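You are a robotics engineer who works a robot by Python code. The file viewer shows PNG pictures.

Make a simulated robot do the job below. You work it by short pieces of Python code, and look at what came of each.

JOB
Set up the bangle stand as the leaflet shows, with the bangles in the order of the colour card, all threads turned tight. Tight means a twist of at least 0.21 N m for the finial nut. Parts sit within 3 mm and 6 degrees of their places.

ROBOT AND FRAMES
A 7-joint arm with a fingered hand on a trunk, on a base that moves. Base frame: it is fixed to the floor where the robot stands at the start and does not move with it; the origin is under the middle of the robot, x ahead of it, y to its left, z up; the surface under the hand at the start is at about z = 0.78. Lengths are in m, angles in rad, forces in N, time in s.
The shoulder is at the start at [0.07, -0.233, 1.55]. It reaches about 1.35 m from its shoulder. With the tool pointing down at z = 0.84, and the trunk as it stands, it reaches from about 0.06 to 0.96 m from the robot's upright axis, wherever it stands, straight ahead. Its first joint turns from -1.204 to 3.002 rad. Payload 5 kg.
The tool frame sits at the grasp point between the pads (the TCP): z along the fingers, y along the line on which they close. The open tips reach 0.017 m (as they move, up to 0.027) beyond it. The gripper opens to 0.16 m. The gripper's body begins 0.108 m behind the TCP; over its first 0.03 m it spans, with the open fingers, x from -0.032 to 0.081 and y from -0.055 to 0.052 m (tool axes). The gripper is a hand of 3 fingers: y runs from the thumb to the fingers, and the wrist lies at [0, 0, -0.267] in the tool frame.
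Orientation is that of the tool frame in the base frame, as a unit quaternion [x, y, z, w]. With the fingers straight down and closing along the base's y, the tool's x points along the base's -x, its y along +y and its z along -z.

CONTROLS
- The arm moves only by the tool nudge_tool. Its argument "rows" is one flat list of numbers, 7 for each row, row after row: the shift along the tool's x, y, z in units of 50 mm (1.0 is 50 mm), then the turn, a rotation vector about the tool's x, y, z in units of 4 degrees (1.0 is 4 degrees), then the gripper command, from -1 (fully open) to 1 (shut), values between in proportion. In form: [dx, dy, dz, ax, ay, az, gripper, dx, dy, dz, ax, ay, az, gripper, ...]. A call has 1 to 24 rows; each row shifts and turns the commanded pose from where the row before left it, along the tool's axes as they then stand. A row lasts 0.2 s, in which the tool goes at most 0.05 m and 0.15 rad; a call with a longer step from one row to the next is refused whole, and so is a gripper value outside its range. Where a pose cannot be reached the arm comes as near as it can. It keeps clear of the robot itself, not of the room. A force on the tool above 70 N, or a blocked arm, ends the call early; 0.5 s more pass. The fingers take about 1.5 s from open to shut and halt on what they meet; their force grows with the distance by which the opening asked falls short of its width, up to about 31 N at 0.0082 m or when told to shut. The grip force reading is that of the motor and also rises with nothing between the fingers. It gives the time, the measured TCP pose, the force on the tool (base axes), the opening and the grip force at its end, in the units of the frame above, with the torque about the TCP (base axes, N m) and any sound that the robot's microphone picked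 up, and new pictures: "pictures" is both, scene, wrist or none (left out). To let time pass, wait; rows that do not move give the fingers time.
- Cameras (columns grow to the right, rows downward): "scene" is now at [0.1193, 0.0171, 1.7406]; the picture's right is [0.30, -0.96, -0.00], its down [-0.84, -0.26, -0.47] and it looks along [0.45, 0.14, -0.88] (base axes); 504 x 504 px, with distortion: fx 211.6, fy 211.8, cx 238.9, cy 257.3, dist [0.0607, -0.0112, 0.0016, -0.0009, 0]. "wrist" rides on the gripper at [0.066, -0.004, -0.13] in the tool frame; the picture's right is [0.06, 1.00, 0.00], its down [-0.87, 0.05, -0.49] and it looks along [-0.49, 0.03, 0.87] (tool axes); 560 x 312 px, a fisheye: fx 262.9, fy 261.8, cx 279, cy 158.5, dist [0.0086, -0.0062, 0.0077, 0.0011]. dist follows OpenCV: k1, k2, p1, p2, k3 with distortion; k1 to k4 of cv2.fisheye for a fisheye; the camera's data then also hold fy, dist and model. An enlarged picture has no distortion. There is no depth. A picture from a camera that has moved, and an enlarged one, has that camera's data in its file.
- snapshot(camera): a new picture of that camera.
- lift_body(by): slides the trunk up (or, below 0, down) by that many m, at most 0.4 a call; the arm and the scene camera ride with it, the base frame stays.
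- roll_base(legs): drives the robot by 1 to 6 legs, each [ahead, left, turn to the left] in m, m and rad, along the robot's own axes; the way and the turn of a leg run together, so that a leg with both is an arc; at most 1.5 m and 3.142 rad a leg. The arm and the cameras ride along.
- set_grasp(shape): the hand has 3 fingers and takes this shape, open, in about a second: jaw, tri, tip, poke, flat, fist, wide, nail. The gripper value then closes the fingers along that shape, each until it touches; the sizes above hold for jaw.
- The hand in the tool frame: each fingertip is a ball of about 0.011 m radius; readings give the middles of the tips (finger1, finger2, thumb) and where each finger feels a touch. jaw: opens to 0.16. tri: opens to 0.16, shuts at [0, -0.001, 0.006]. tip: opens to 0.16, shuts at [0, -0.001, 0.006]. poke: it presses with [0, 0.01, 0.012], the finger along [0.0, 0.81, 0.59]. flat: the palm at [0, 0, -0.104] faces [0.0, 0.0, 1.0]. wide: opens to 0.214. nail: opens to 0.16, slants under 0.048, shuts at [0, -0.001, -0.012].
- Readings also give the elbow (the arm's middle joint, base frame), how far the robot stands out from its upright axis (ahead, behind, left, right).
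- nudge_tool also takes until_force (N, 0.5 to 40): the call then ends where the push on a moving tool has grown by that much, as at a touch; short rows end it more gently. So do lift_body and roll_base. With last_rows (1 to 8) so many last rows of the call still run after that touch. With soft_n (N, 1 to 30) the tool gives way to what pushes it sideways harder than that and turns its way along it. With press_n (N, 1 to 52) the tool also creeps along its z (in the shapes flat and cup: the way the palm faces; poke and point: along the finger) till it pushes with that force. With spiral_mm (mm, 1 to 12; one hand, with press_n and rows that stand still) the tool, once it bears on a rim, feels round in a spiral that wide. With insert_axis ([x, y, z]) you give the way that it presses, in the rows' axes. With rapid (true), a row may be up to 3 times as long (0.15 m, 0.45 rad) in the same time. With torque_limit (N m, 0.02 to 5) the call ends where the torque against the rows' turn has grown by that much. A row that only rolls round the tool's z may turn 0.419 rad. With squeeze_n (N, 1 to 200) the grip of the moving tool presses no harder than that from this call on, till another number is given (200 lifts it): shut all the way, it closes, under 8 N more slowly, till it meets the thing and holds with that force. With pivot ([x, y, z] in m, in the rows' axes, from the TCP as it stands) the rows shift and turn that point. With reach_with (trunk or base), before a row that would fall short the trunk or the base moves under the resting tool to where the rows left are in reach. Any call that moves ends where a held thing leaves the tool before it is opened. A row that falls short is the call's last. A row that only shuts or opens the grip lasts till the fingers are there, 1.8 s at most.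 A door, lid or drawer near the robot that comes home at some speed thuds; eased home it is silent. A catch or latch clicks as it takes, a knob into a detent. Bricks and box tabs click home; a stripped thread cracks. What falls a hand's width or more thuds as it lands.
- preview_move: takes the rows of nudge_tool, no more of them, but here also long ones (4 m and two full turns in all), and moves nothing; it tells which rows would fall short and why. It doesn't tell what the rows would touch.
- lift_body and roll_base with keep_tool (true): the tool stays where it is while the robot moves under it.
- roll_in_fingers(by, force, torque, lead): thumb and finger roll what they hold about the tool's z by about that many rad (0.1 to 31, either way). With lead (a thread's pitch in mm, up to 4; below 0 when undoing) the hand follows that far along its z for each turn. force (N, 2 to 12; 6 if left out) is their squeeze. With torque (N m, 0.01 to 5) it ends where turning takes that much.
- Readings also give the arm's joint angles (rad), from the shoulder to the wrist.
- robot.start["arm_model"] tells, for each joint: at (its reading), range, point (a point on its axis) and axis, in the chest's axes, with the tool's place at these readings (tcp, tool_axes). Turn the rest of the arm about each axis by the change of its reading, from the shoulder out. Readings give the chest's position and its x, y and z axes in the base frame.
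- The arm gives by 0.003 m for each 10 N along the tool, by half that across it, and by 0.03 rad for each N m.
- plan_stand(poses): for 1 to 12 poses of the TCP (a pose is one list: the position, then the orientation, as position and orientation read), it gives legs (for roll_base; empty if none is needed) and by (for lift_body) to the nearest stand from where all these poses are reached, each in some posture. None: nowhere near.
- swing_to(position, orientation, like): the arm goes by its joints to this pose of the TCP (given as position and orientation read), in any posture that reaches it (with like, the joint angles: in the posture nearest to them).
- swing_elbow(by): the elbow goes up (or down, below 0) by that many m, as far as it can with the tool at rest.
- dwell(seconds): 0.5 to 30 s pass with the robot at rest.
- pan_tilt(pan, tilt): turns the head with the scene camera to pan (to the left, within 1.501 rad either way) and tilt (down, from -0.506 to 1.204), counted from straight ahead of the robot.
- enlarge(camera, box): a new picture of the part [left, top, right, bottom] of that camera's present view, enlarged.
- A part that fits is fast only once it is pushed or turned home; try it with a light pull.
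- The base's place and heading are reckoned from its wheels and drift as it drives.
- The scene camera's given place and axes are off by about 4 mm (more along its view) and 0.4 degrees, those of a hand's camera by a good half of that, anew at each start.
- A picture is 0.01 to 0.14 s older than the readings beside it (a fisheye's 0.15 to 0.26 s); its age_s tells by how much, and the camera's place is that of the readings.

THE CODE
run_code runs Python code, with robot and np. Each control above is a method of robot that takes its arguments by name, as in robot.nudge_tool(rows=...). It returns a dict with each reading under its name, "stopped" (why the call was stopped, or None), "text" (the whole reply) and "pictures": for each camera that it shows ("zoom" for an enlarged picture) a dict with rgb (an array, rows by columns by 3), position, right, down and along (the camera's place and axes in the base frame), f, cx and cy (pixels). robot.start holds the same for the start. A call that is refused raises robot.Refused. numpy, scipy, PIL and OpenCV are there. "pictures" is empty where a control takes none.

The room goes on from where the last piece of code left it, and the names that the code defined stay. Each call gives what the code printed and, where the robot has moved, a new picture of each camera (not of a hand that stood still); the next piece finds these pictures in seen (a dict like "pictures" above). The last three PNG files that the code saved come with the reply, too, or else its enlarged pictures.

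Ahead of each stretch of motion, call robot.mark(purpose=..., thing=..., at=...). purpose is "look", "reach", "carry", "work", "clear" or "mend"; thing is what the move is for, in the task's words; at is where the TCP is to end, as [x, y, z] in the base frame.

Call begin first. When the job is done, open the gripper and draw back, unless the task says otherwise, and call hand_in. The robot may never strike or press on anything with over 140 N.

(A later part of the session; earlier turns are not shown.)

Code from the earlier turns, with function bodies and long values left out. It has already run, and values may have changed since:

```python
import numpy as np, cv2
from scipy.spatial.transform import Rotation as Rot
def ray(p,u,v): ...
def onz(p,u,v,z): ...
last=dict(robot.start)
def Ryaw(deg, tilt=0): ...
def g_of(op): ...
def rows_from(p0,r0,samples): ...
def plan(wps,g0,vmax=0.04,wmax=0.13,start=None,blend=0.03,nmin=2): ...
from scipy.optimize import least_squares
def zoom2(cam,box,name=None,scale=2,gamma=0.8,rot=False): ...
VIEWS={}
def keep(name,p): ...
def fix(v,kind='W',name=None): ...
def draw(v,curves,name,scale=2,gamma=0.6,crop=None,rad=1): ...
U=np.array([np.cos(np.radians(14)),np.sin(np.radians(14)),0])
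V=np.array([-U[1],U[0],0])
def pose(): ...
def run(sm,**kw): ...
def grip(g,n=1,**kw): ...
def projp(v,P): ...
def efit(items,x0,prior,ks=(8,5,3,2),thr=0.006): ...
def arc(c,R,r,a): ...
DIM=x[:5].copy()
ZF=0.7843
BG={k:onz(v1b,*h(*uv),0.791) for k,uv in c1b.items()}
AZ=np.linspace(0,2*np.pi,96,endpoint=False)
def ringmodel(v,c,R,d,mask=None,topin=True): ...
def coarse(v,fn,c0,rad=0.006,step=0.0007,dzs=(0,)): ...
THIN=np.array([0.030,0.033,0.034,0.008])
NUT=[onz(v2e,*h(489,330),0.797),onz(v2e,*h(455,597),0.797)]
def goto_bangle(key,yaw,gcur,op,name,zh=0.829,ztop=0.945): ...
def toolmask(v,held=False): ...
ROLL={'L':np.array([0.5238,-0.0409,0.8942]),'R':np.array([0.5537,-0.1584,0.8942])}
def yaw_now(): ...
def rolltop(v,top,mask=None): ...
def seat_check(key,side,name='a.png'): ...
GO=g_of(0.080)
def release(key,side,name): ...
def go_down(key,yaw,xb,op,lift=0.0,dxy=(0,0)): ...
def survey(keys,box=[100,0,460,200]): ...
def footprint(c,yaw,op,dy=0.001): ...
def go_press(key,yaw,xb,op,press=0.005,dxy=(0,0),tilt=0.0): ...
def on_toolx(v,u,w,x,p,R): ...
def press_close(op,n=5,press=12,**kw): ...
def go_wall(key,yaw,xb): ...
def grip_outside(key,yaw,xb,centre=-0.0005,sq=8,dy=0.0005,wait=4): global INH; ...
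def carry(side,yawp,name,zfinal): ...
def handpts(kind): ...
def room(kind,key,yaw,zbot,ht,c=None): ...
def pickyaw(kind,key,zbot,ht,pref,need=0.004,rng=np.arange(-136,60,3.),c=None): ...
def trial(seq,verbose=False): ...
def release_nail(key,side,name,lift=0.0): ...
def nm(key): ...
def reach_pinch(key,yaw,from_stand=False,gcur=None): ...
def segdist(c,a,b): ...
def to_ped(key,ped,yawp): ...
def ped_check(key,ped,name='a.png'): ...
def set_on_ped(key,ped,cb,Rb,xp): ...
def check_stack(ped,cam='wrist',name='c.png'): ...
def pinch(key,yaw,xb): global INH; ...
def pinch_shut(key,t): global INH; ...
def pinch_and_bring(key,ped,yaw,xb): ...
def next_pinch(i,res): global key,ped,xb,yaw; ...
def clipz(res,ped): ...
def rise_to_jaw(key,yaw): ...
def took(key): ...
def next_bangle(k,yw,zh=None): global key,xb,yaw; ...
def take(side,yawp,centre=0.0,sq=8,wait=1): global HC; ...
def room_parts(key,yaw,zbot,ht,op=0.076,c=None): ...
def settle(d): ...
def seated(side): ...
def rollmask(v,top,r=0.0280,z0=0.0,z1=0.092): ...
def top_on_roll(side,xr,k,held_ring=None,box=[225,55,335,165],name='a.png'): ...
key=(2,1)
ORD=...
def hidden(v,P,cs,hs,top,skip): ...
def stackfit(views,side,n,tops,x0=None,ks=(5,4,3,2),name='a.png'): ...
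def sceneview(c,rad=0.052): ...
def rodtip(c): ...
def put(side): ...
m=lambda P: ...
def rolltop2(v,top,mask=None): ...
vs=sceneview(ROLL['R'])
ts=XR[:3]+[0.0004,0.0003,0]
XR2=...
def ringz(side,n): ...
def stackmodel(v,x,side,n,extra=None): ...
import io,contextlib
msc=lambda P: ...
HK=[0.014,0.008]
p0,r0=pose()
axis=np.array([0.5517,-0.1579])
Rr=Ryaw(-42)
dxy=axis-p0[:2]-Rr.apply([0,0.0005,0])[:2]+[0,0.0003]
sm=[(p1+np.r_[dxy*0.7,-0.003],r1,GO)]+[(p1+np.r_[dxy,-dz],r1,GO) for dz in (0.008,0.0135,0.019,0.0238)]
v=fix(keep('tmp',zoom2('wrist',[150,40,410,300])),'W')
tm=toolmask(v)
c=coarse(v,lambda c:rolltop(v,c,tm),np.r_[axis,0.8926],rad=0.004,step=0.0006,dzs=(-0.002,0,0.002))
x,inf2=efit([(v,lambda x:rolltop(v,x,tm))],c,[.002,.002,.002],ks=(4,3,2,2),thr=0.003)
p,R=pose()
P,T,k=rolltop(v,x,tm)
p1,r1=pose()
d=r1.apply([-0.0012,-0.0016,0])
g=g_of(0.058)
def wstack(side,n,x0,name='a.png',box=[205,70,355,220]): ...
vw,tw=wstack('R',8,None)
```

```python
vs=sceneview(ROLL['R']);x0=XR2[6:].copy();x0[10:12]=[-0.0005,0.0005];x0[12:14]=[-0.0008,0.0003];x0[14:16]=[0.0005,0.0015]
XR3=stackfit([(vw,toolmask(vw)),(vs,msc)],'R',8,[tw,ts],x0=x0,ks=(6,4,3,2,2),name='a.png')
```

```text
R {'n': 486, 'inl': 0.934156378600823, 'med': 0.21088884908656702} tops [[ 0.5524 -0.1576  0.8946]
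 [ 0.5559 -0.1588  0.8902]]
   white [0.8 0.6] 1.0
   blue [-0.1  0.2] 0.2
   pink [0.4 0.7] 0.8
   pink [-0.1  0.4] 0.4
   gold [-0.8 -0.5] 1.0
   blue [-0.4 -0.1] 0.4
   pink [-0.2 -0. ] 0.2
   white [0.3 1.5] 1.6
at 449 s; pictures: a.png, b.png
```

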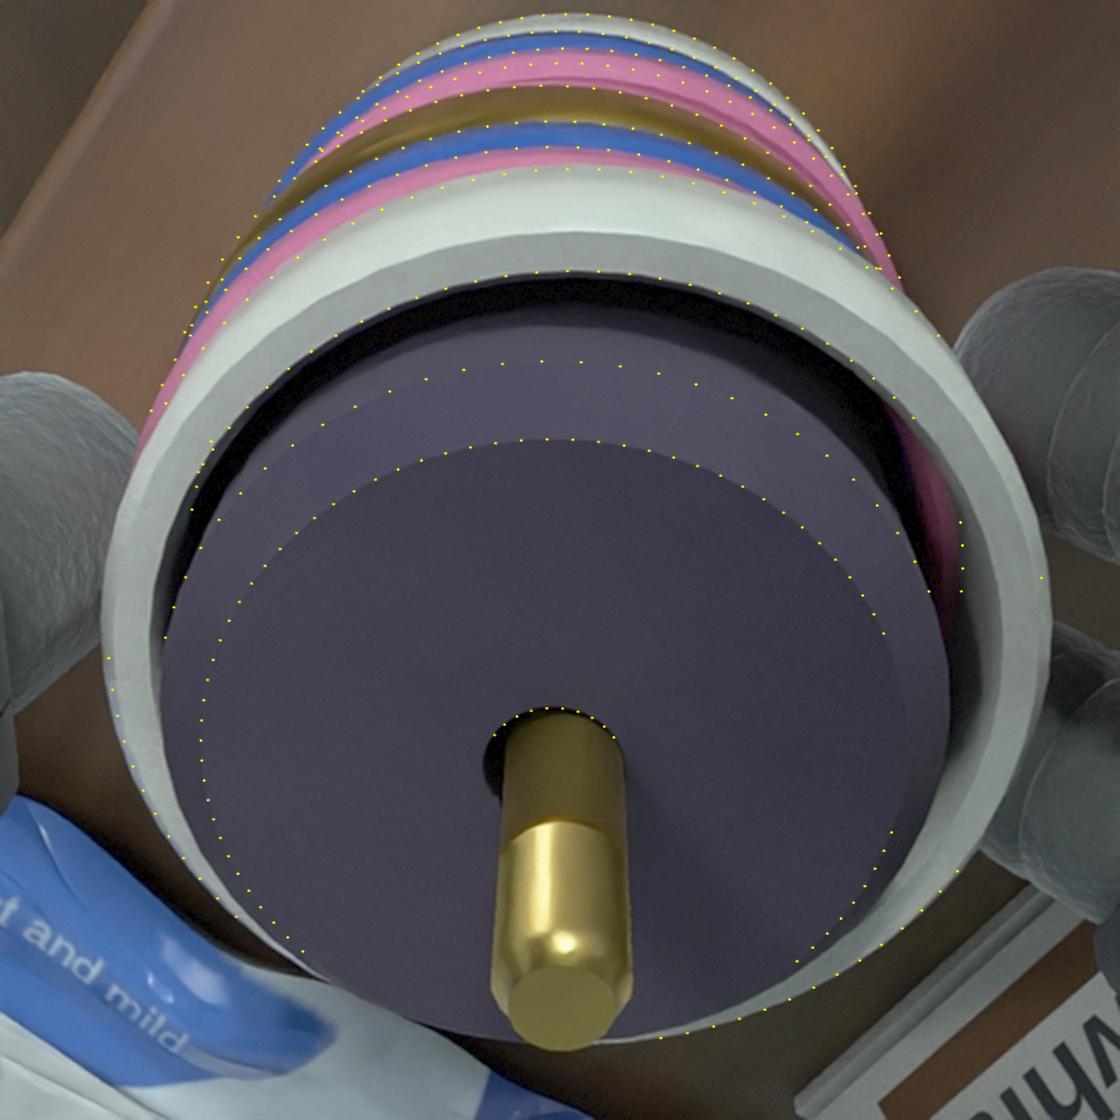

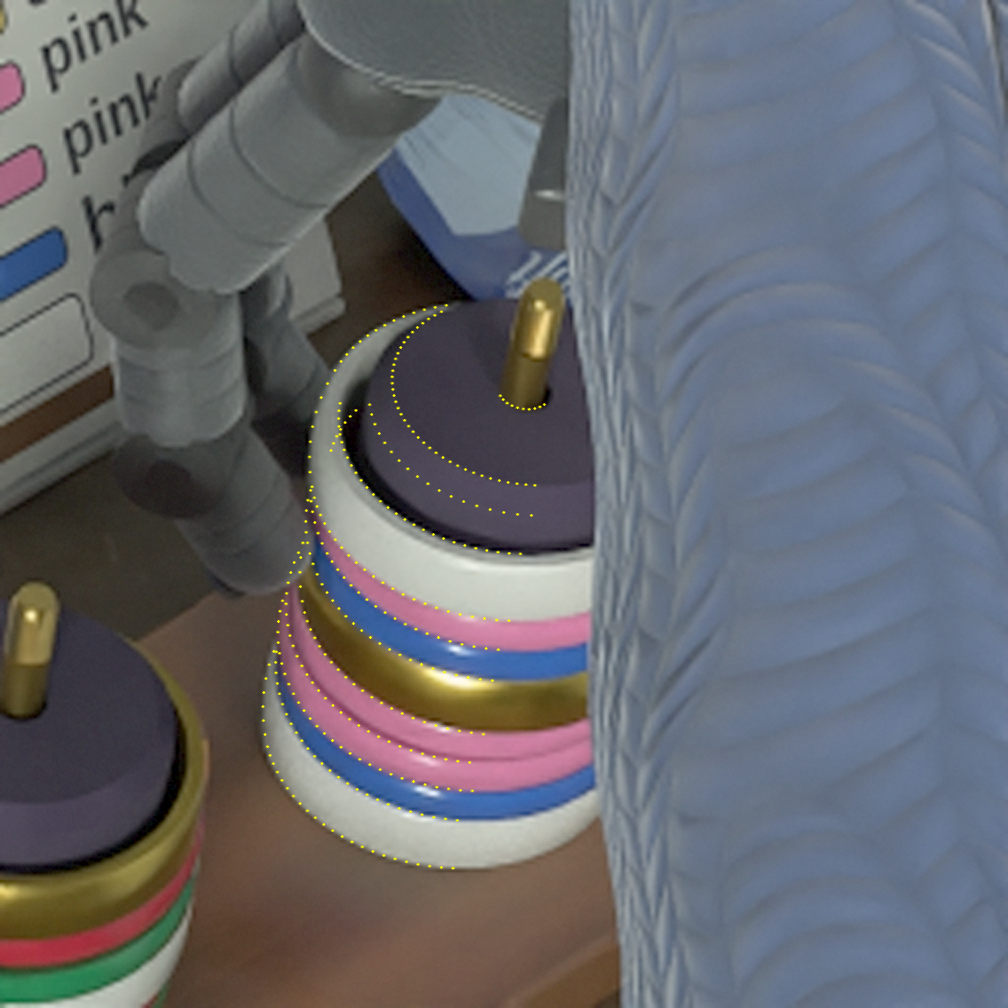

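```python
vsL=sceneview(ROLL['L']);c=coarse(vsL,lambda c:rolltop(vsL,c),ROLL['L'],rad=0.006,step=0.0006)
XL=stackfit([(vsL,None)],'L',8,[c],name=None)
keep('Sbar',zoom2('scene',[218,245,258,285],'a.png',gamma=0.6))
for n,f in (('barA','b.png'),('barB','c.png')):
    draw(VIEWS[n],[],f,scale=2,gamma=0.55)
for j in robot.start['arm_model']['joints'] if 'joints' in robot.start['arm_model'] else robot.start['arm_model']: print(j)
print(last['joint angles'],[l for l in last['text'].split('\n') if 'allow' in l])
```

```text
L {'n': 372, 'inl': 0.9327956989247311, 'med': 0.2526072592246349} tops [[ 0.5202 -0.0373  0.8977]]
   gold [-0.8  0. ] 0.8
   red [ 0.1 -0.1] 0.1
   green [ 1.3 -0.3] 1.3
   red [ 1.4 -0.1] 1.4
   white [ 0.  -1.1] 1.1
   green [-1.  -0.2] 1.0
   red [ 0.7 -0.8] 1.1
   gold [-0.1  0.5] 0.5
at
range
point
axis
slides
tcp
tool_axes
[0.485, 0.223, 0.405, 1.22, -0.063, -1.758, -1.248] ["joints allow a turn about the tool's z of: [5.411, -2.793]"]
at 449 s; pictures: a.png, b.png, c.png
```

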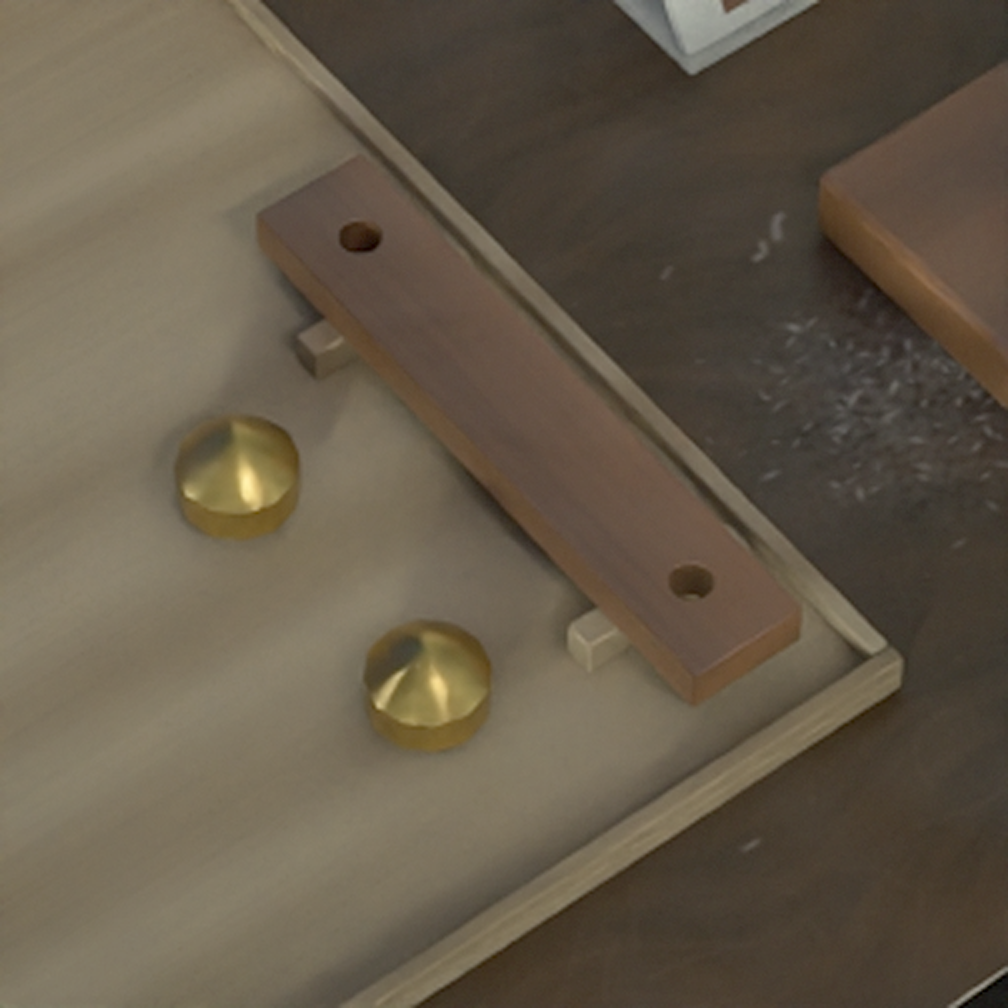

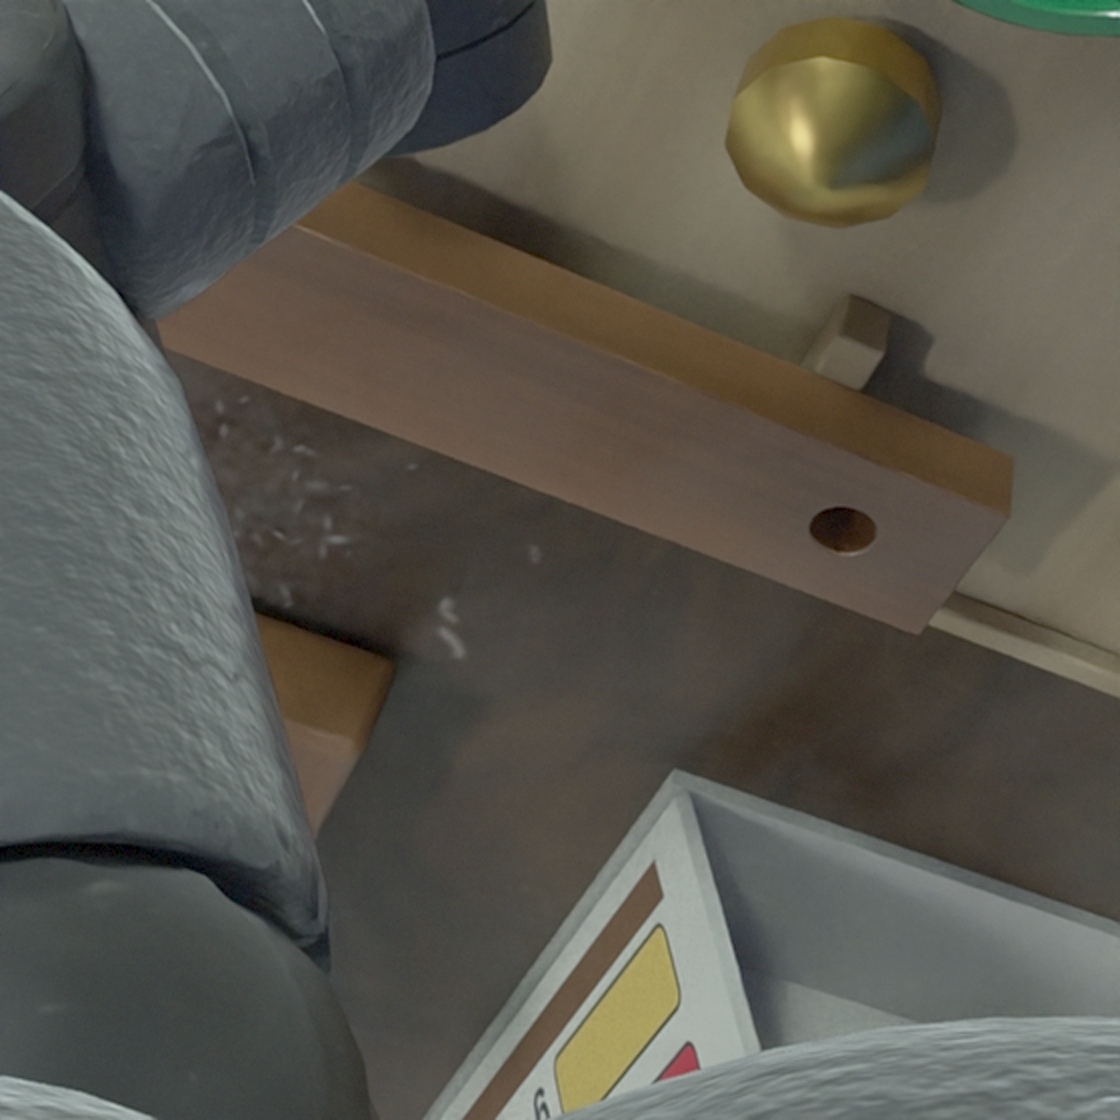

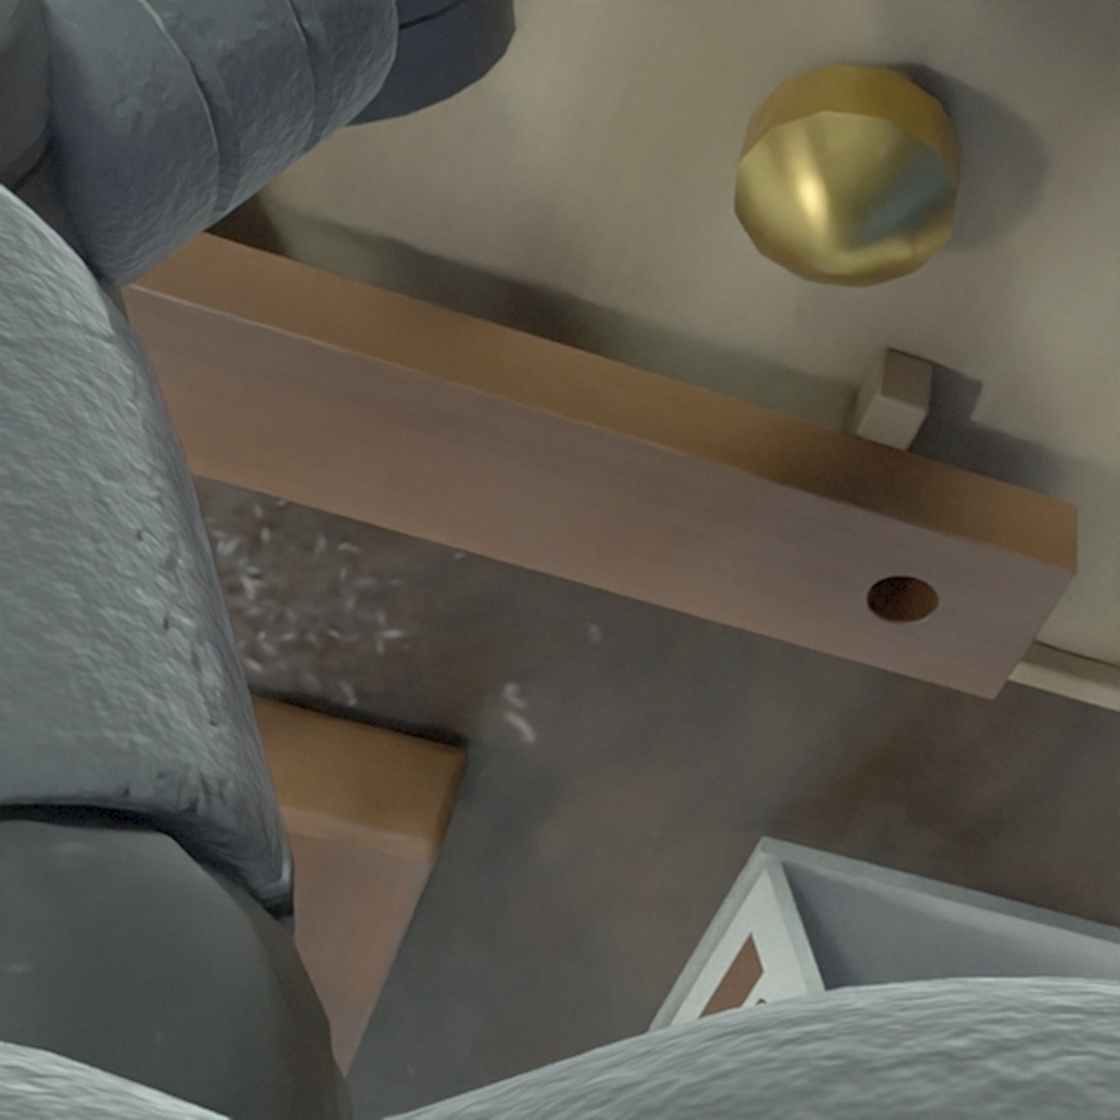

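```python
vA=fix(VIEWS['barA'],'W');vB=fix(VIEWS['barB'],'W');vS=fix(VIEWS['Sbar'],'S')
def px(u,w): return np.array([(u+.5)/2-.5,(w+.5)/2-.5])
def barpt(x,a,b,c):
    ca,sa=np.cos(x[3]),np.sin(x[3]);return np.array([x[0]+a*ca-b*sa,x[1]+a*sa+b*ca,x[2]+c])
def f(x):
    L,Wd,T,hs=x[4:8];res=[]
    obs=[(vB,x[8:11],[((L/2,Wd/2,0),(1076,572)),((L/2,Wd/2,-T),(1076,506)),((L/2,-Wd/2,0),(995,698)),((hs/2,0,0),(902.5,599))]),
         (vA,x[11:14],[((L/2,Wd/2,0),(1010,515)),((L/2,Wd/2,-T),(1013,459)),((L/2,-Wd/2,0),(920,633)),((hs/2,0,0),(843,530))]),
         (vS,x[14:17],[((L/2,Wd/2,0),(258,216)),((L/2,-Wd/2,0),(361,155)),((-L/2,Wd/2,0),(693,673)),((-L/2,-Wd/2,0),(800,608)),((-L/2,Wd/2,-T),(694,705)),((hs/2,0,0),(361,237)),((-hs/2,0,0),(690,581))])]
    for v,d,ob in obs:
        for q,uv in ob: res+=list((projp(v,(barpt(x,*q)+d)[None])[0]-px(*uv))/0.8)
    return np.r_[res,x[8:14]/0.001,x[14:17]/0.002,(hs-0.12)/0.0005]
s=least_squares(f,np.r_[0.522,0.126,0.806,np.radians(14),0.16,0.03,0.01,0.12,np.zeros(9)],x_scale=0.001);BAR=s.x[:8]
print(BAR,np.degrees(BAR[3]),s.x[8:]*1000,np.abs(s.fun).max());print('uv',BAR[:3]@U,BAR[:3]@V)
e=onz(vB,*px(938,599),BAR[2]+s.x[10])-onz(vB,*px(867,599),BAR[2]+s.x[10]);print('hole dia',np.linalg.norm(e))
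for n,fn in (('nutA','b.png'),('nutB','c.png')): draw(VIEWS[n],[],fn,scale=2,gamma=0.6)
print(robot.start['arm_model']['range'])
```

```text
[0.522  0.1275 0.8078 0.2437 0.1588 0.029  0.0111 0.1197] 13.963985559722014 [-0.5617 -0.24   -0.1202  0.4176  0.295   0.2125  0.5765 -0.2198 -0.3694] 1.2046661630269284
uv 0.5373110091510357 -0.00257308099134902
hole dia 0.009698869692075575
[[-1.15192, 2.96706], [-0.40143, 2.56563], [-2.56563, 2.56563], [0.03491, 2.51327], [-1.46608, 1.46608], [-2.00713, 2.00713], [-3.00197, 3.00197]]
at 449 s; pictures: b.png, c.png
```

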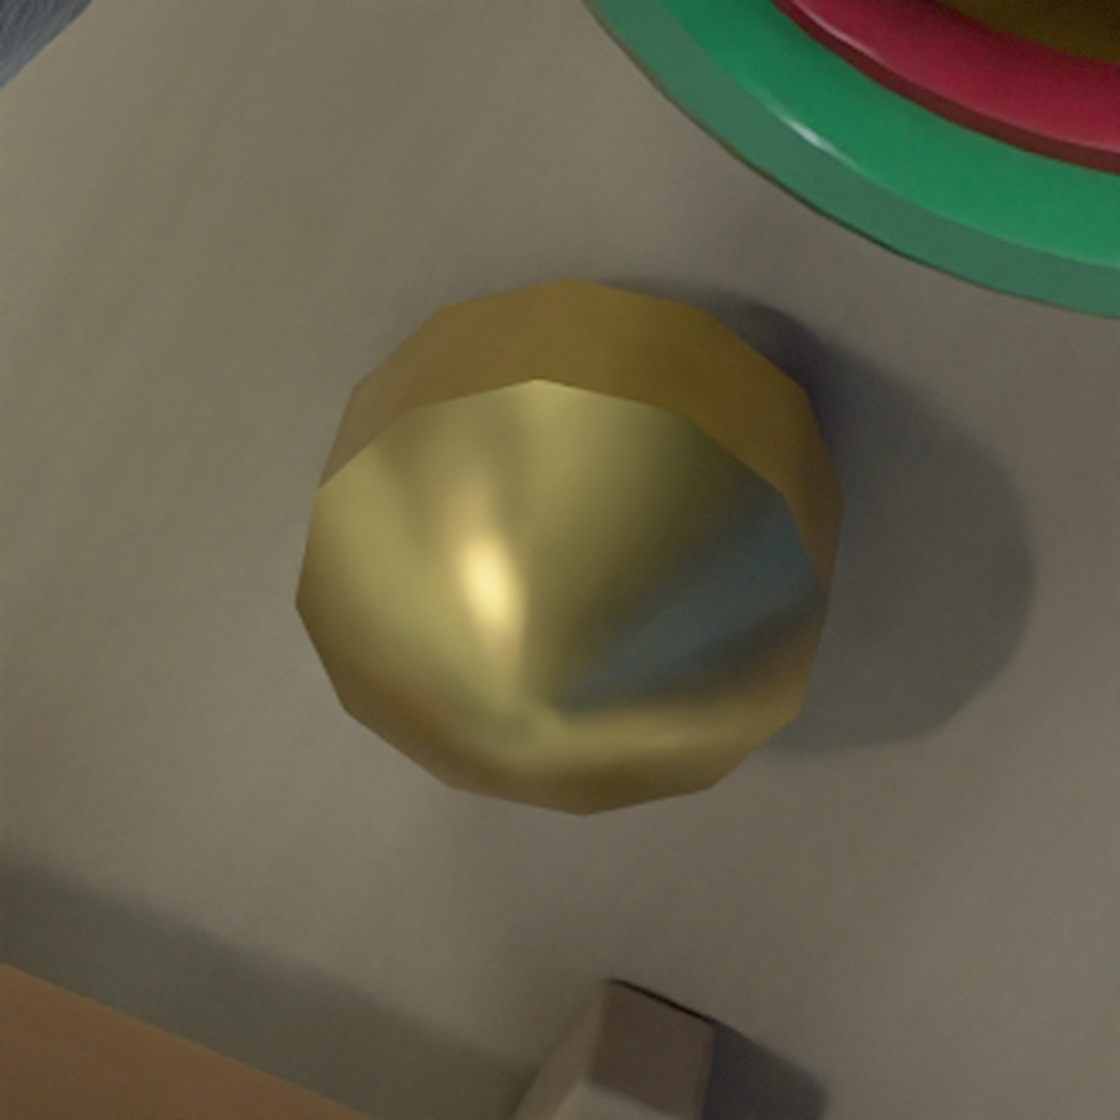

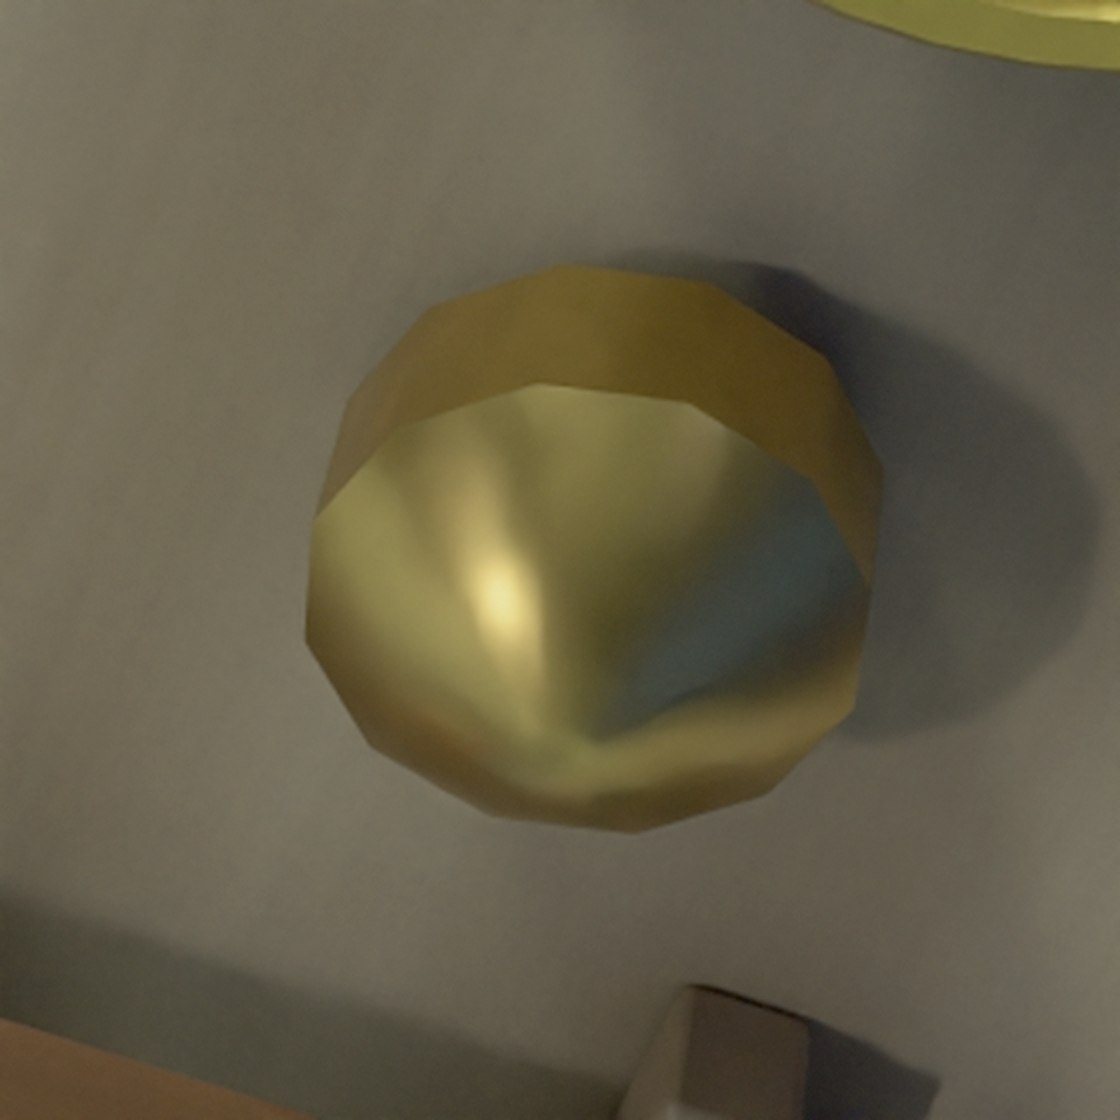

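```python
nA=fix(VIEWS['nutA'],'W');nB=fix(VIEWS['nutB'],'W')
tA=[(537,379),(671,410),(782,492),(829,610),(798,718),(709,789),(582,815),(448,787),(342,710),(296,602),(318,488),(404,411)]
bA={0:(571,279),1:(701,307),2:(804,387),3:(845,506),11:(438,310),10:(354,387)}
tB=[(538,383),(690,403),(810,477),(869,592),(853,710),(767,794),(636,833),(494,816),(373,748),(306,637),(315,518),(399,428)]
bB={0:(566,264),1:(707,281),2:(824,355),3:(883,470),11:(431,307),10:(346,402)}
def vert(x,k,top): a=x[5]-k*np.pi/6;return np.array([x[0]+x[3]*np.cos(a),x[1]+x[3]*np.sin(a),x[2]+(x[4] if top else 0)])
def f(x):
    res=[]
    for v,d,t,b in ((nA,x[6:9],tA,bA),(nB,x[9:12],tB,bB)):
        for k,uv in enumerate(t): res+=list(projp(v,(vert(x,k,1)+d)[None])[0]-px(*uv))
        for k,uv in b.items(): res+=list(projp(v,(vert(x,k,0)+d)[None])[0]-px(*uv))
    return np.r_[res,x[6:12]/0.001,(x[2]-ZF)/0.0005]
s=least_squares(f,np.r_[0.537,0.188,ZF,0.0145,0.012,np.radians(110),np.zeros(6)],x_scale=0.001);NT=s.x[:6];print(NT,np.degrees(NT[5]),s.x[6:]*1000,np.abs(s.fun).max())
for hh in (0.02,0.022,0.024,0.026): print(hh,projp(nA,(np.r_[NT[:2],NT[2]+hh]+s.x[6:9])[None])[0]*2,projp(nB,(np.r_[NT[:2],NT[2]+hh]+s.x[9:12])[None])[0]*2)
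# nuts in the head camera
def nutmodel(v,c,ph=None,Rm=np.eye(3)):
    o=(v['position']-c)@Rm;az=np.arctan2(o[1],o[0]);r=NT[3]*0.985
    P1,T1=arc(c+Rm[:,2]*NT[4],Rm,r,az+np.linspace(-np.pi,np.pi,48,endpoint=False));P2,T2=arc(c,Rm,r,az+np.linspace(-1.3,1.3,20))
    return np.vstack([P1,P2]),np.vstack([T1,T2]),np.ones(68,bool)
NS=[]
for n in NUT:
    c=coarse(vS,lambda c:nutmodel(vS,c),np.r_[n[:2],ZF],rad=0.005,step=0.0004);NS.append(c);print(c,c@U,c@V)
draw(vS,[np.vstack([nutmodel(vS,c)[0] for c in NS]),np.array([c+[0,0,hh] for c in NS for hh in (0.02,0.024,0.028)])],'a.png',scale=2)
# thread pitch
vt=fix(VIEWS['thread'],'W');ax=np.array([0.5542,-0.1565])-[0.0005,0.0002]
o=vt['position'];e=(o[:2]-ax)/np.linalg.norm(o[:2]-ax)
def zat(u,w,r):
    d=ray(vt,*px(u,w));t=((ax+e*r-o[:2])@e)/(d[:2]@e);return o[2]+t*d[2]
zz=np.array([zat(560,w,0.004) for w in (365,425,470,518,566,616,667,720,772)]);print(zz,np.diff(zz)*1000,'tip',zat(560,909,0.0032),'roll top',zat(575,5,0.0043))
```

```text
[0.5399 0.1846 0.7843 0.0143 0.0101 2.3351] 133.7939765599445 [ 0.1805  0.7142  0.4392 -0.1805 -0.7142 -0.4781] 3.9135494858771267
0.02 [531.7444 716.7322] [563.4258 746.7413]
0.022 [525.7444 740.6752] [558.3687 774.8751]
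0.024 [519.6458 765.0119] [553.2219 803.5075]
0.026 [513.446  789.7521] [547.9831 832.6519]
[0.4738 0.1707 0.7843] 0.5010246827325754 0.050990382422989484
[0.5419 0.1876 0.7843] 0.5711418442693718 0.05093891755730563
[0.9042 0.9059 0.9072 0.9085 0.9098 0.911  0.9123 0.9136 0.9148] [1.7439 1.2612 1.3035 1.2623 1.2731 1.2568 1.2635 1.1996] tip 0.9172673069310417 roll top 0.8922533198741018
at 449 s; pictures: a.png
```

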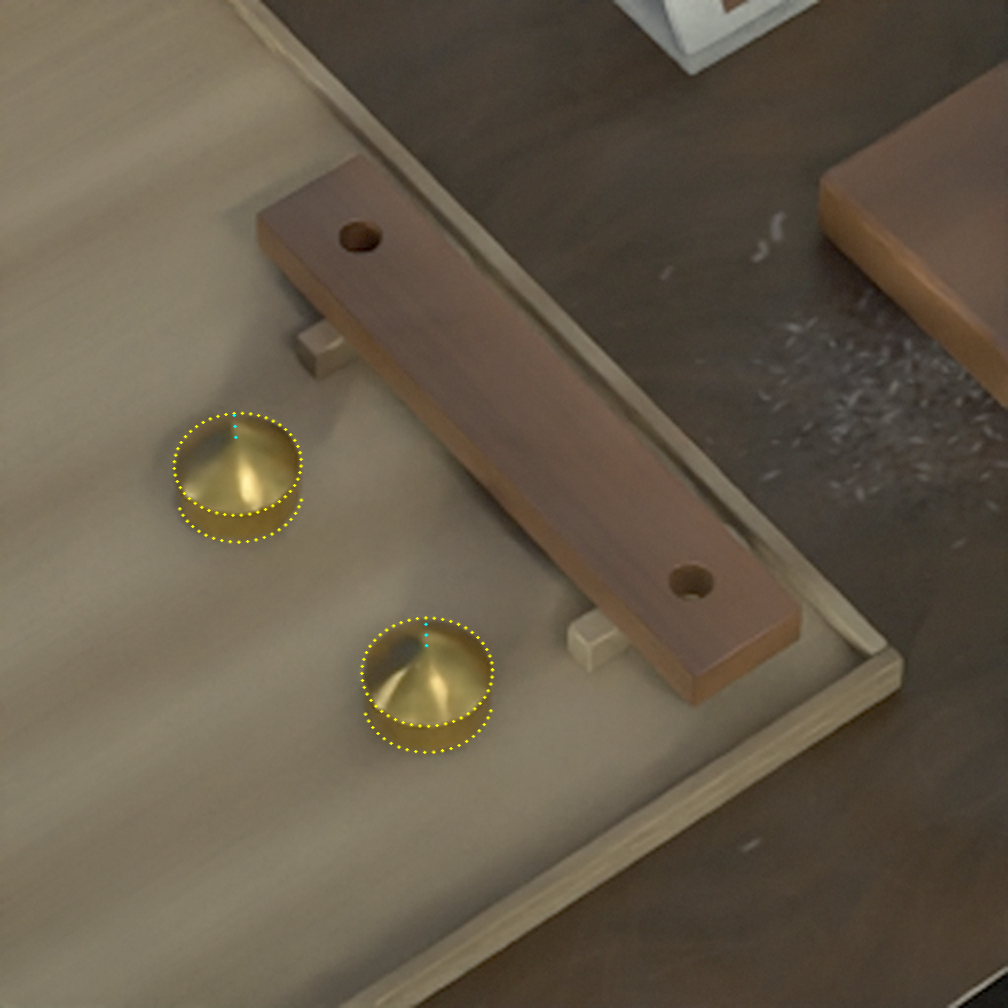

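```python
p0,r0=pose();robot.mark(purpose='clear',thing='bangles on the right roll',at=[float(p0[0]),float(p0[1]),0.95])
r=grip(GO,squeeze_n=12)
BG['bar']=np.r_[BAR[:2],BAR[2]]-U*0.002
r=goto_bangle('bar',14,GO,0.040,'crossbar',zh=0.836)
BL,BW,BT,BS,BH=0.159,0.029,0.011,0.120,0.00485
def barmodel(v,c,Rm,mask=None):
    """c: middle of the top face; Rm: columns along, across, up"""
    o=(v['position']-c)@Rm;P=[];T=[]
    for s in(1,-1):
        for a in np.linspace(-BL/2+0.004,BL/2-0.004,40):
            P.append([a,s*BW/2,0]);T.append([1,0,0])
            if s*o[1]>BW/2+0.02: P.append([a,s*BW/2,-BT]);T.append([1,0,0])
        for b in np.linspace(-0.011,0.011,8): P.append([s*BL/2,b,0]);T.append([0,1,0])
        for t in np.linspace(0,2*np.pi,20,endpoint=False): P.append([s*BS/2+BH*np.cos(t),BH*np.sin(t),0]);T.append([-np.sin(t),np.cos(t),0])
    P=np.array(P)@Rm.T+c;m=np.ones(len(P),bool)
    if mask is not None: m&=mask(P)
    return P,np.array(T,float)@Rm.T,m
def rz(a): return Rot.from_euler('z',a).as_matrix()
v=fix(keep('barC',zoom2('wrist',[130,0,430,300])),'W');tm=toolmask(v)
c=coarse(v,lambda c:barmodel(v,c,rz(BAR[3]),tm),BAR[:3],rad=0.005,step=0.0006)
xb,info=efit([(v,lambda x:barmodel(v,x[:3],rz(x[3]),tm))],np.r_[c,BAR[3]],[.002,.002,.002,.02],ks=(4,3,2,2),thr=0.004)
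print(xb,np.degrees(xb[3]),(xb[:3]-BAR[:3])*1000,info)
P,T,k=barmodel(v,xb[:3],rz(xb[3]),tm);draw(v,[P[k]],'a.png',scale=2)
```

```text
t 450.2 stop None pos [ 0.5515 -0.158   0.8668] F [0.2, 0.4, -0.1] T [0.03, -0.02, 0.0] op 0.0796 gf 0.0 tips [[0.0144, 0.0504, 0.0063], [-0.0155, 0.0504, 0.0061], [-0.0004, -0.0519, 0.0049]] touch None []
t 453.7 stop None pos [0.5207 0.1244 0.8358] rd [ 0.1  0.6 -1.1] err [ 0.3 -1.4 -0.2] rot [ 0.46 -0.01  0.11] F [-0.6, -0.1, 0.1] T [-0.01, 0.03, 0.0] op 0.0387 gf 0.1 touch None []
[0.5232 0.1245 0.8069 0.2442] 13.990641371645125 [ 1.2352 -2.9602 -0.8581] {'n': 110, 'inl': 0.8, 'med': 0.5453232646436406}
at 454 s; pictures: scene, wrist, a.png
```

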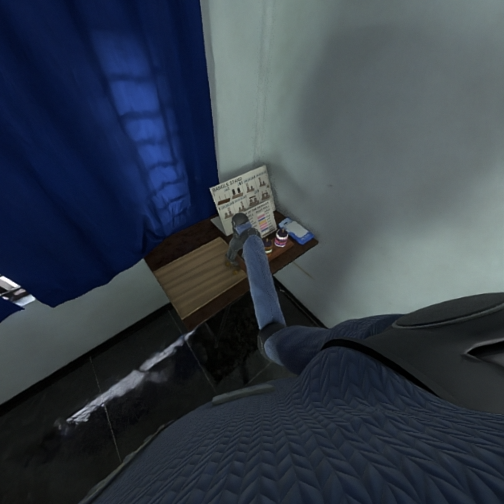

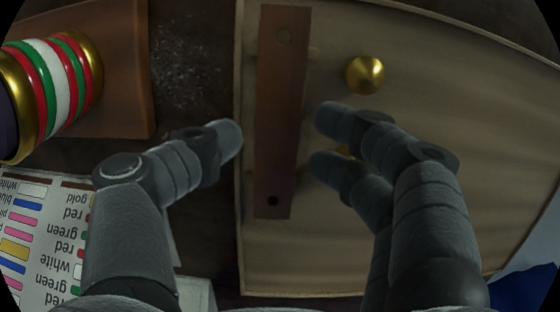

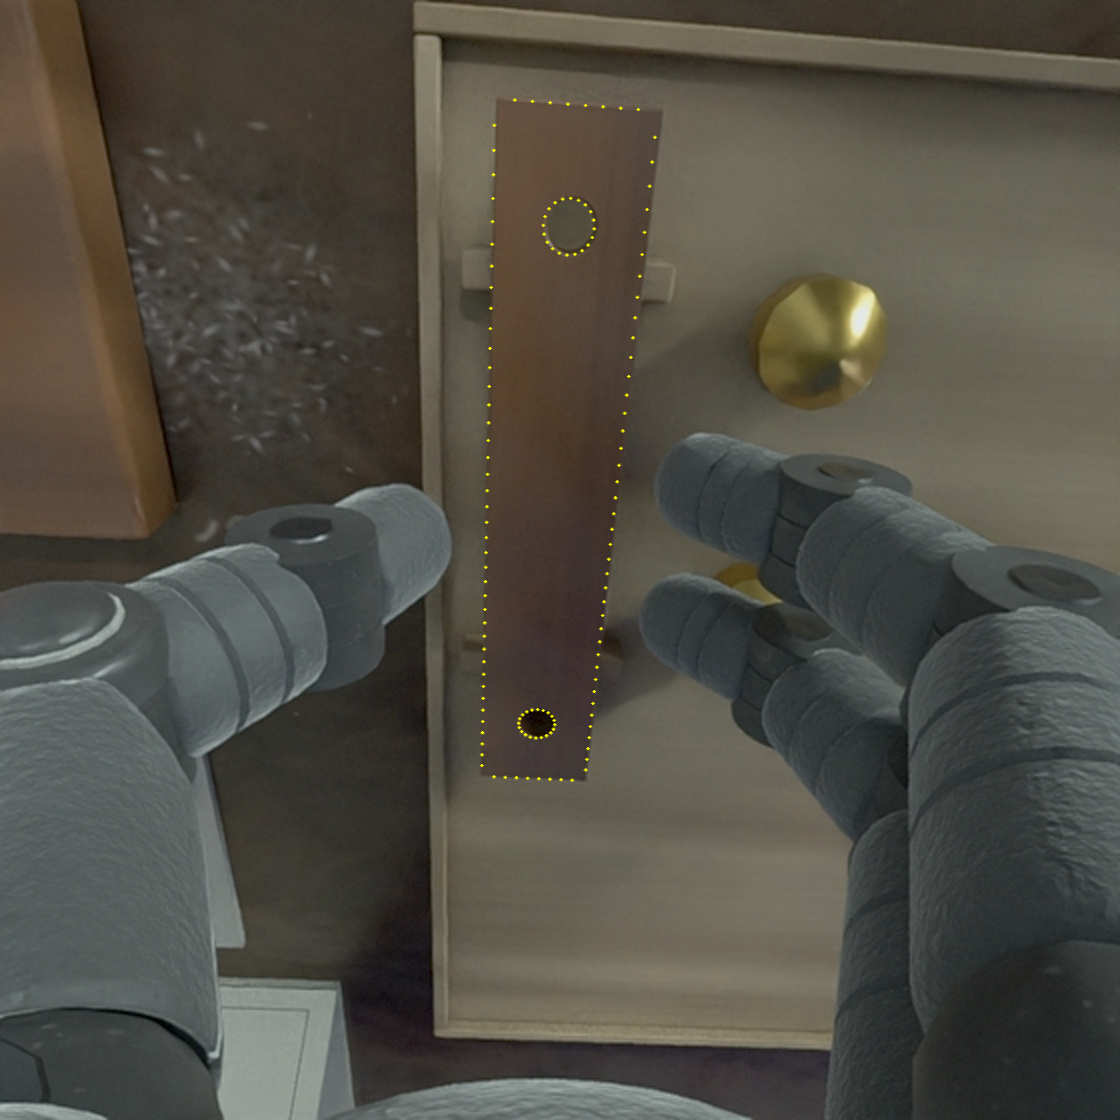

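```python
def bm2(x):
    global BL,BW,BH
    BL,BW,BH=x[4:7];return barmodel(v,x[:3],rz(x[3]),tm)
x,info=efit([(v,bm2)],np.r_[xb,0.16,0.030,0.0048],[.002,.002,.002,.02,.002,.001,.0005],ks=(3,2,2),thr=0.004);print(x,info)
BL,BW,BH=x[4:7];xb=x[:4]
c=coarse(v,lambda c:nutmodel(v,c),np.r_[NS[0][:2],xb[2]-0.023],rad=0.005,step=0.0004)
n0,i0=efit([(v,lambda x:nutmodel(v,np.r_[x,xb[2]-0.023]))],c[:2],[.002,.002],ks=(3,2));n0=np.r_[n0,ZF]
print('near nut rel. bar (u,v)',(n0-xb[:3])@U*1000,(n0-xb[:3])@V*1000,i0)
print('scene rel',[(((c-BAR[:3]-[0.0006,-0.0002,0])@U*1000).round(1),((c-BAR[:3]-[0.0006,-0.0002,0])@V*1000).round(1)) for c in NS])
p,R=pose();print('bar in tool',R.inv().apply(xb[:3]-p)*1000,last['fingertips'])
```

```text
[0.5232 0.1247 0.8066 0.2409 0.1591 0.0299 0.0046] {'n': 116, 'inl': 0.9655172413793104, 'med': 0.21720217974528705}
near nut rel. bar (u,v) -39.10945319585814 58.084099174407555 {'n': 52, 'inl': 0.9615384615384616, 'med': 0.22357342025482643}
scene rel [(np.float64(-36.8), np.float64(53.9)), (np.float64(33.3), np.float64(53.9))]
bar in tool [-2.4587 -0.4978 29.1959] [[0.0145, 0.0306, 0.0068], [-0.0159, 0.0313, 0.0069], [-0.0002, -0.0316, 0.0055]]
at 454 s; pictures: none, as the robot has not moved
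```

```python
p0,r0=pose();R=Ryaw(np.degrees(xb[3]));g=g_of(0.040)
tgt=xb[:3]-U*0.003-V*0.0003+[0,0,0.0026]
sm=[(np.r_[tgt[:2],p0[2]+(tgt[2]-p0[2])*f],R,g) for f in (0.15,0.35,0.55,0.75,0.9,1)]
r=run(sm,until_force=3)
def heldbar(x0=None,name='a.png',box=[130,0,430,300],mask=None):
    """bar's pose in the tool frame: x = centre of the top face, rotation vector"""
    global BIN
    v=fix(keep('tmp',zoom2('wrist',box)),'W');tm=toolmask(v);p,R=pose();Rt=R.as_matrix()
    def posed(x): return p+Rt@x[:3],Rt@Rot.from_rotvec(x[3:]).as_matrix()@np.diag([-1,1,-1])
    x0=BIN.copy()
    c=coarse(v,lambda c:barmodel(v,c,posed(x0)[1],tm),posed(x0)[0],rad=0.003,step=0.0005,dzs=(-0.002,0,0.002));x0[:3]=Rt.T@(c-p)
    x,info=efit([(v,lambda x:barmodel(v,*posed(x),tm))],x0,[.002,.002,.002,.03,.03,.03],ks=(5,4,3,2,2),thr=0.004)
    BIN=x;c,Rm=posed(x);print('bar in tool',(x[:3]*1000).round(1),np.degrees(x[3:]).round(2),info)
    P,T,k=barmodel(v,c,Rm,tm)
    if name: draw(v,[P[k]],name,scale=2)
    return c,Rm,v
if not r['stopped']:
    r=grip(1.0,squeeze_n=14)
    BIN=np.array([-0.003,0,0.0026,0,0,0.])
    c,Rm,v=heldbar()
```

```text
t 455.2 stop None pos [0.5205 0.1235 0.8109] rd [-0.4  0.6 -1.9] err [ 0.1 -0.2  1.7] rot [0.11 0.33 0.32] F [0.0, -0.2, -0.5] T [-0.04, -0.01, -0.01] op 0.0387 gf 0.0 touch None []
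t 456.5 stop None pos [0.5205 0.123  0.8105] F [-0.4, 0.0, -0.2] T [-0.02, 0.02, 0.0] op 0.0257 gf 14.2 tips [[0.0156, 0.0224, 0.0067], [-0.0157, 0.0233, 0.0058], [-0.0004, -0.0253, 0.0051]] touch [[0.0151, 0.0145, 0.0065], [-0.015, 0.0151, 0.0067], [-0.0002, -0.0166, 0.005]] []
bar in tool [-3.7 -1.4  3.2] [ 0.17 -0.52 -0.99] {'n': 104, 'inl': 0.9134615384615384, 'med': 0.2605872725794902}
at 456 s; pictures: scene, wrist, a.png
```

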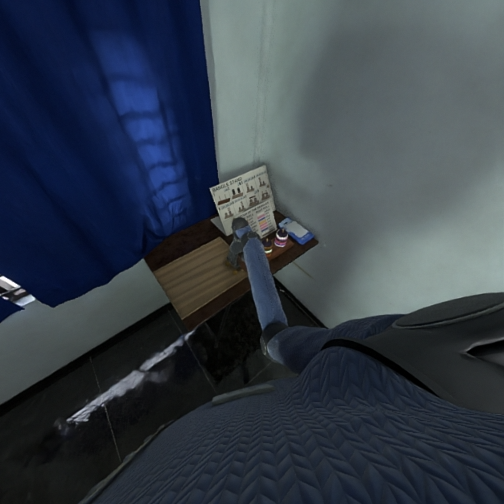

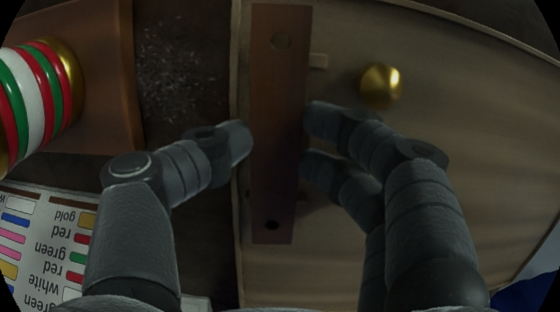

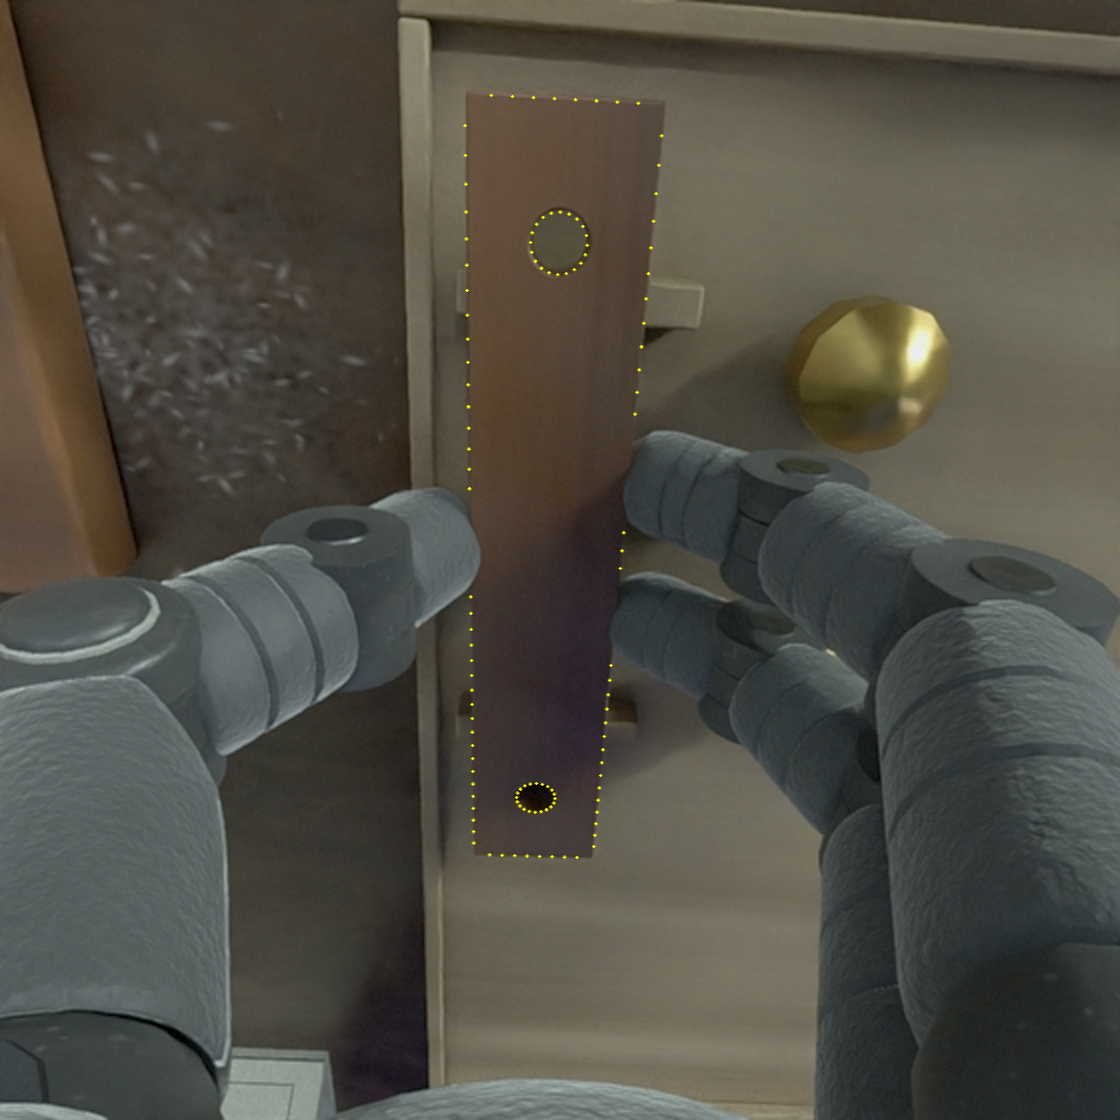

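```python
RODL=np.array([0.5236,-0.0409]);RODR=np.array([0.5539,-0.1580]);mid=(RODL+RODR)/2
ya=np.degrees(np.arctan2(*(RODR-RODL)[::-1]));print(ya,np.linalg.norm(RODR-RODL))
Rf=Ryaw(ya)*Rot.from_rotvec(BIN[3:]*[0,1,1]).inv()
hov=np.r_[mid,0.924+BT]-Rf.apply(BIN[:3])
p0,r0=pose();y0=yaw_now()
w1=p0+[0,0,0.035];w2=np.r_[p0[:2]+(hov-p0)[:2]*0.17,0.946];w3=np.r_[hov[:2]+(p0-hov)[:2]*0.03,0.948]
sm=plan([(w1,r0,1),(w2,Ryaw(y0-28),1),(w3,Rf,1),(hov,Rf,1)],1,vmax=0.034,wmax=0.125,blend=0.022)
sm=[(p0+[0,0,0.004],r0,1)]+sm
# least gap between the bar and the left stack and rods along the way
def gap(p,R):
    Q=np.array([[a,b,BIN[2]+BT] for a in np.linspace(-0.084,0.077,18) for b in(-0.017,0.014)]+[[0.015,0.03,0.02],[-0.015,0.03,0.02],[0,-0.03,0.02]]);Q=p+R.apply(Q);m=1
    for c in(RODL,RODR):
        for r,z in((0.035,0.895),(0.017,0.918)):
            m=min(m,np.hypot(np.maximum(np.linalg.norm(Q[:,:2]-c,axis=1)-r,0),np.maximum(Q[:,2]-z,0)).min())
    return m
print(len(sm),[round(gap(a,b)*1000) for a,b,_ in sm])
pv=robot.preview_move(rows=rows_from(*pose(),sm))['text'];print(pv)
```

```text
-75.49271702223668 0.12095660378830088
17 [100, 100, 98, 88, 79, 71, 65, 52, 39, 25, 13, 9, 10, 15, 15, 13, 5]
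every row is in reach
fingertips at the last pose, as now bent (base frame): [[0.556, -0.075, 0.933], [0.564, -0.104, 0.933], [0.513, -0.1, 0.934]]
at 456 s; pictures: scene, wrist
```

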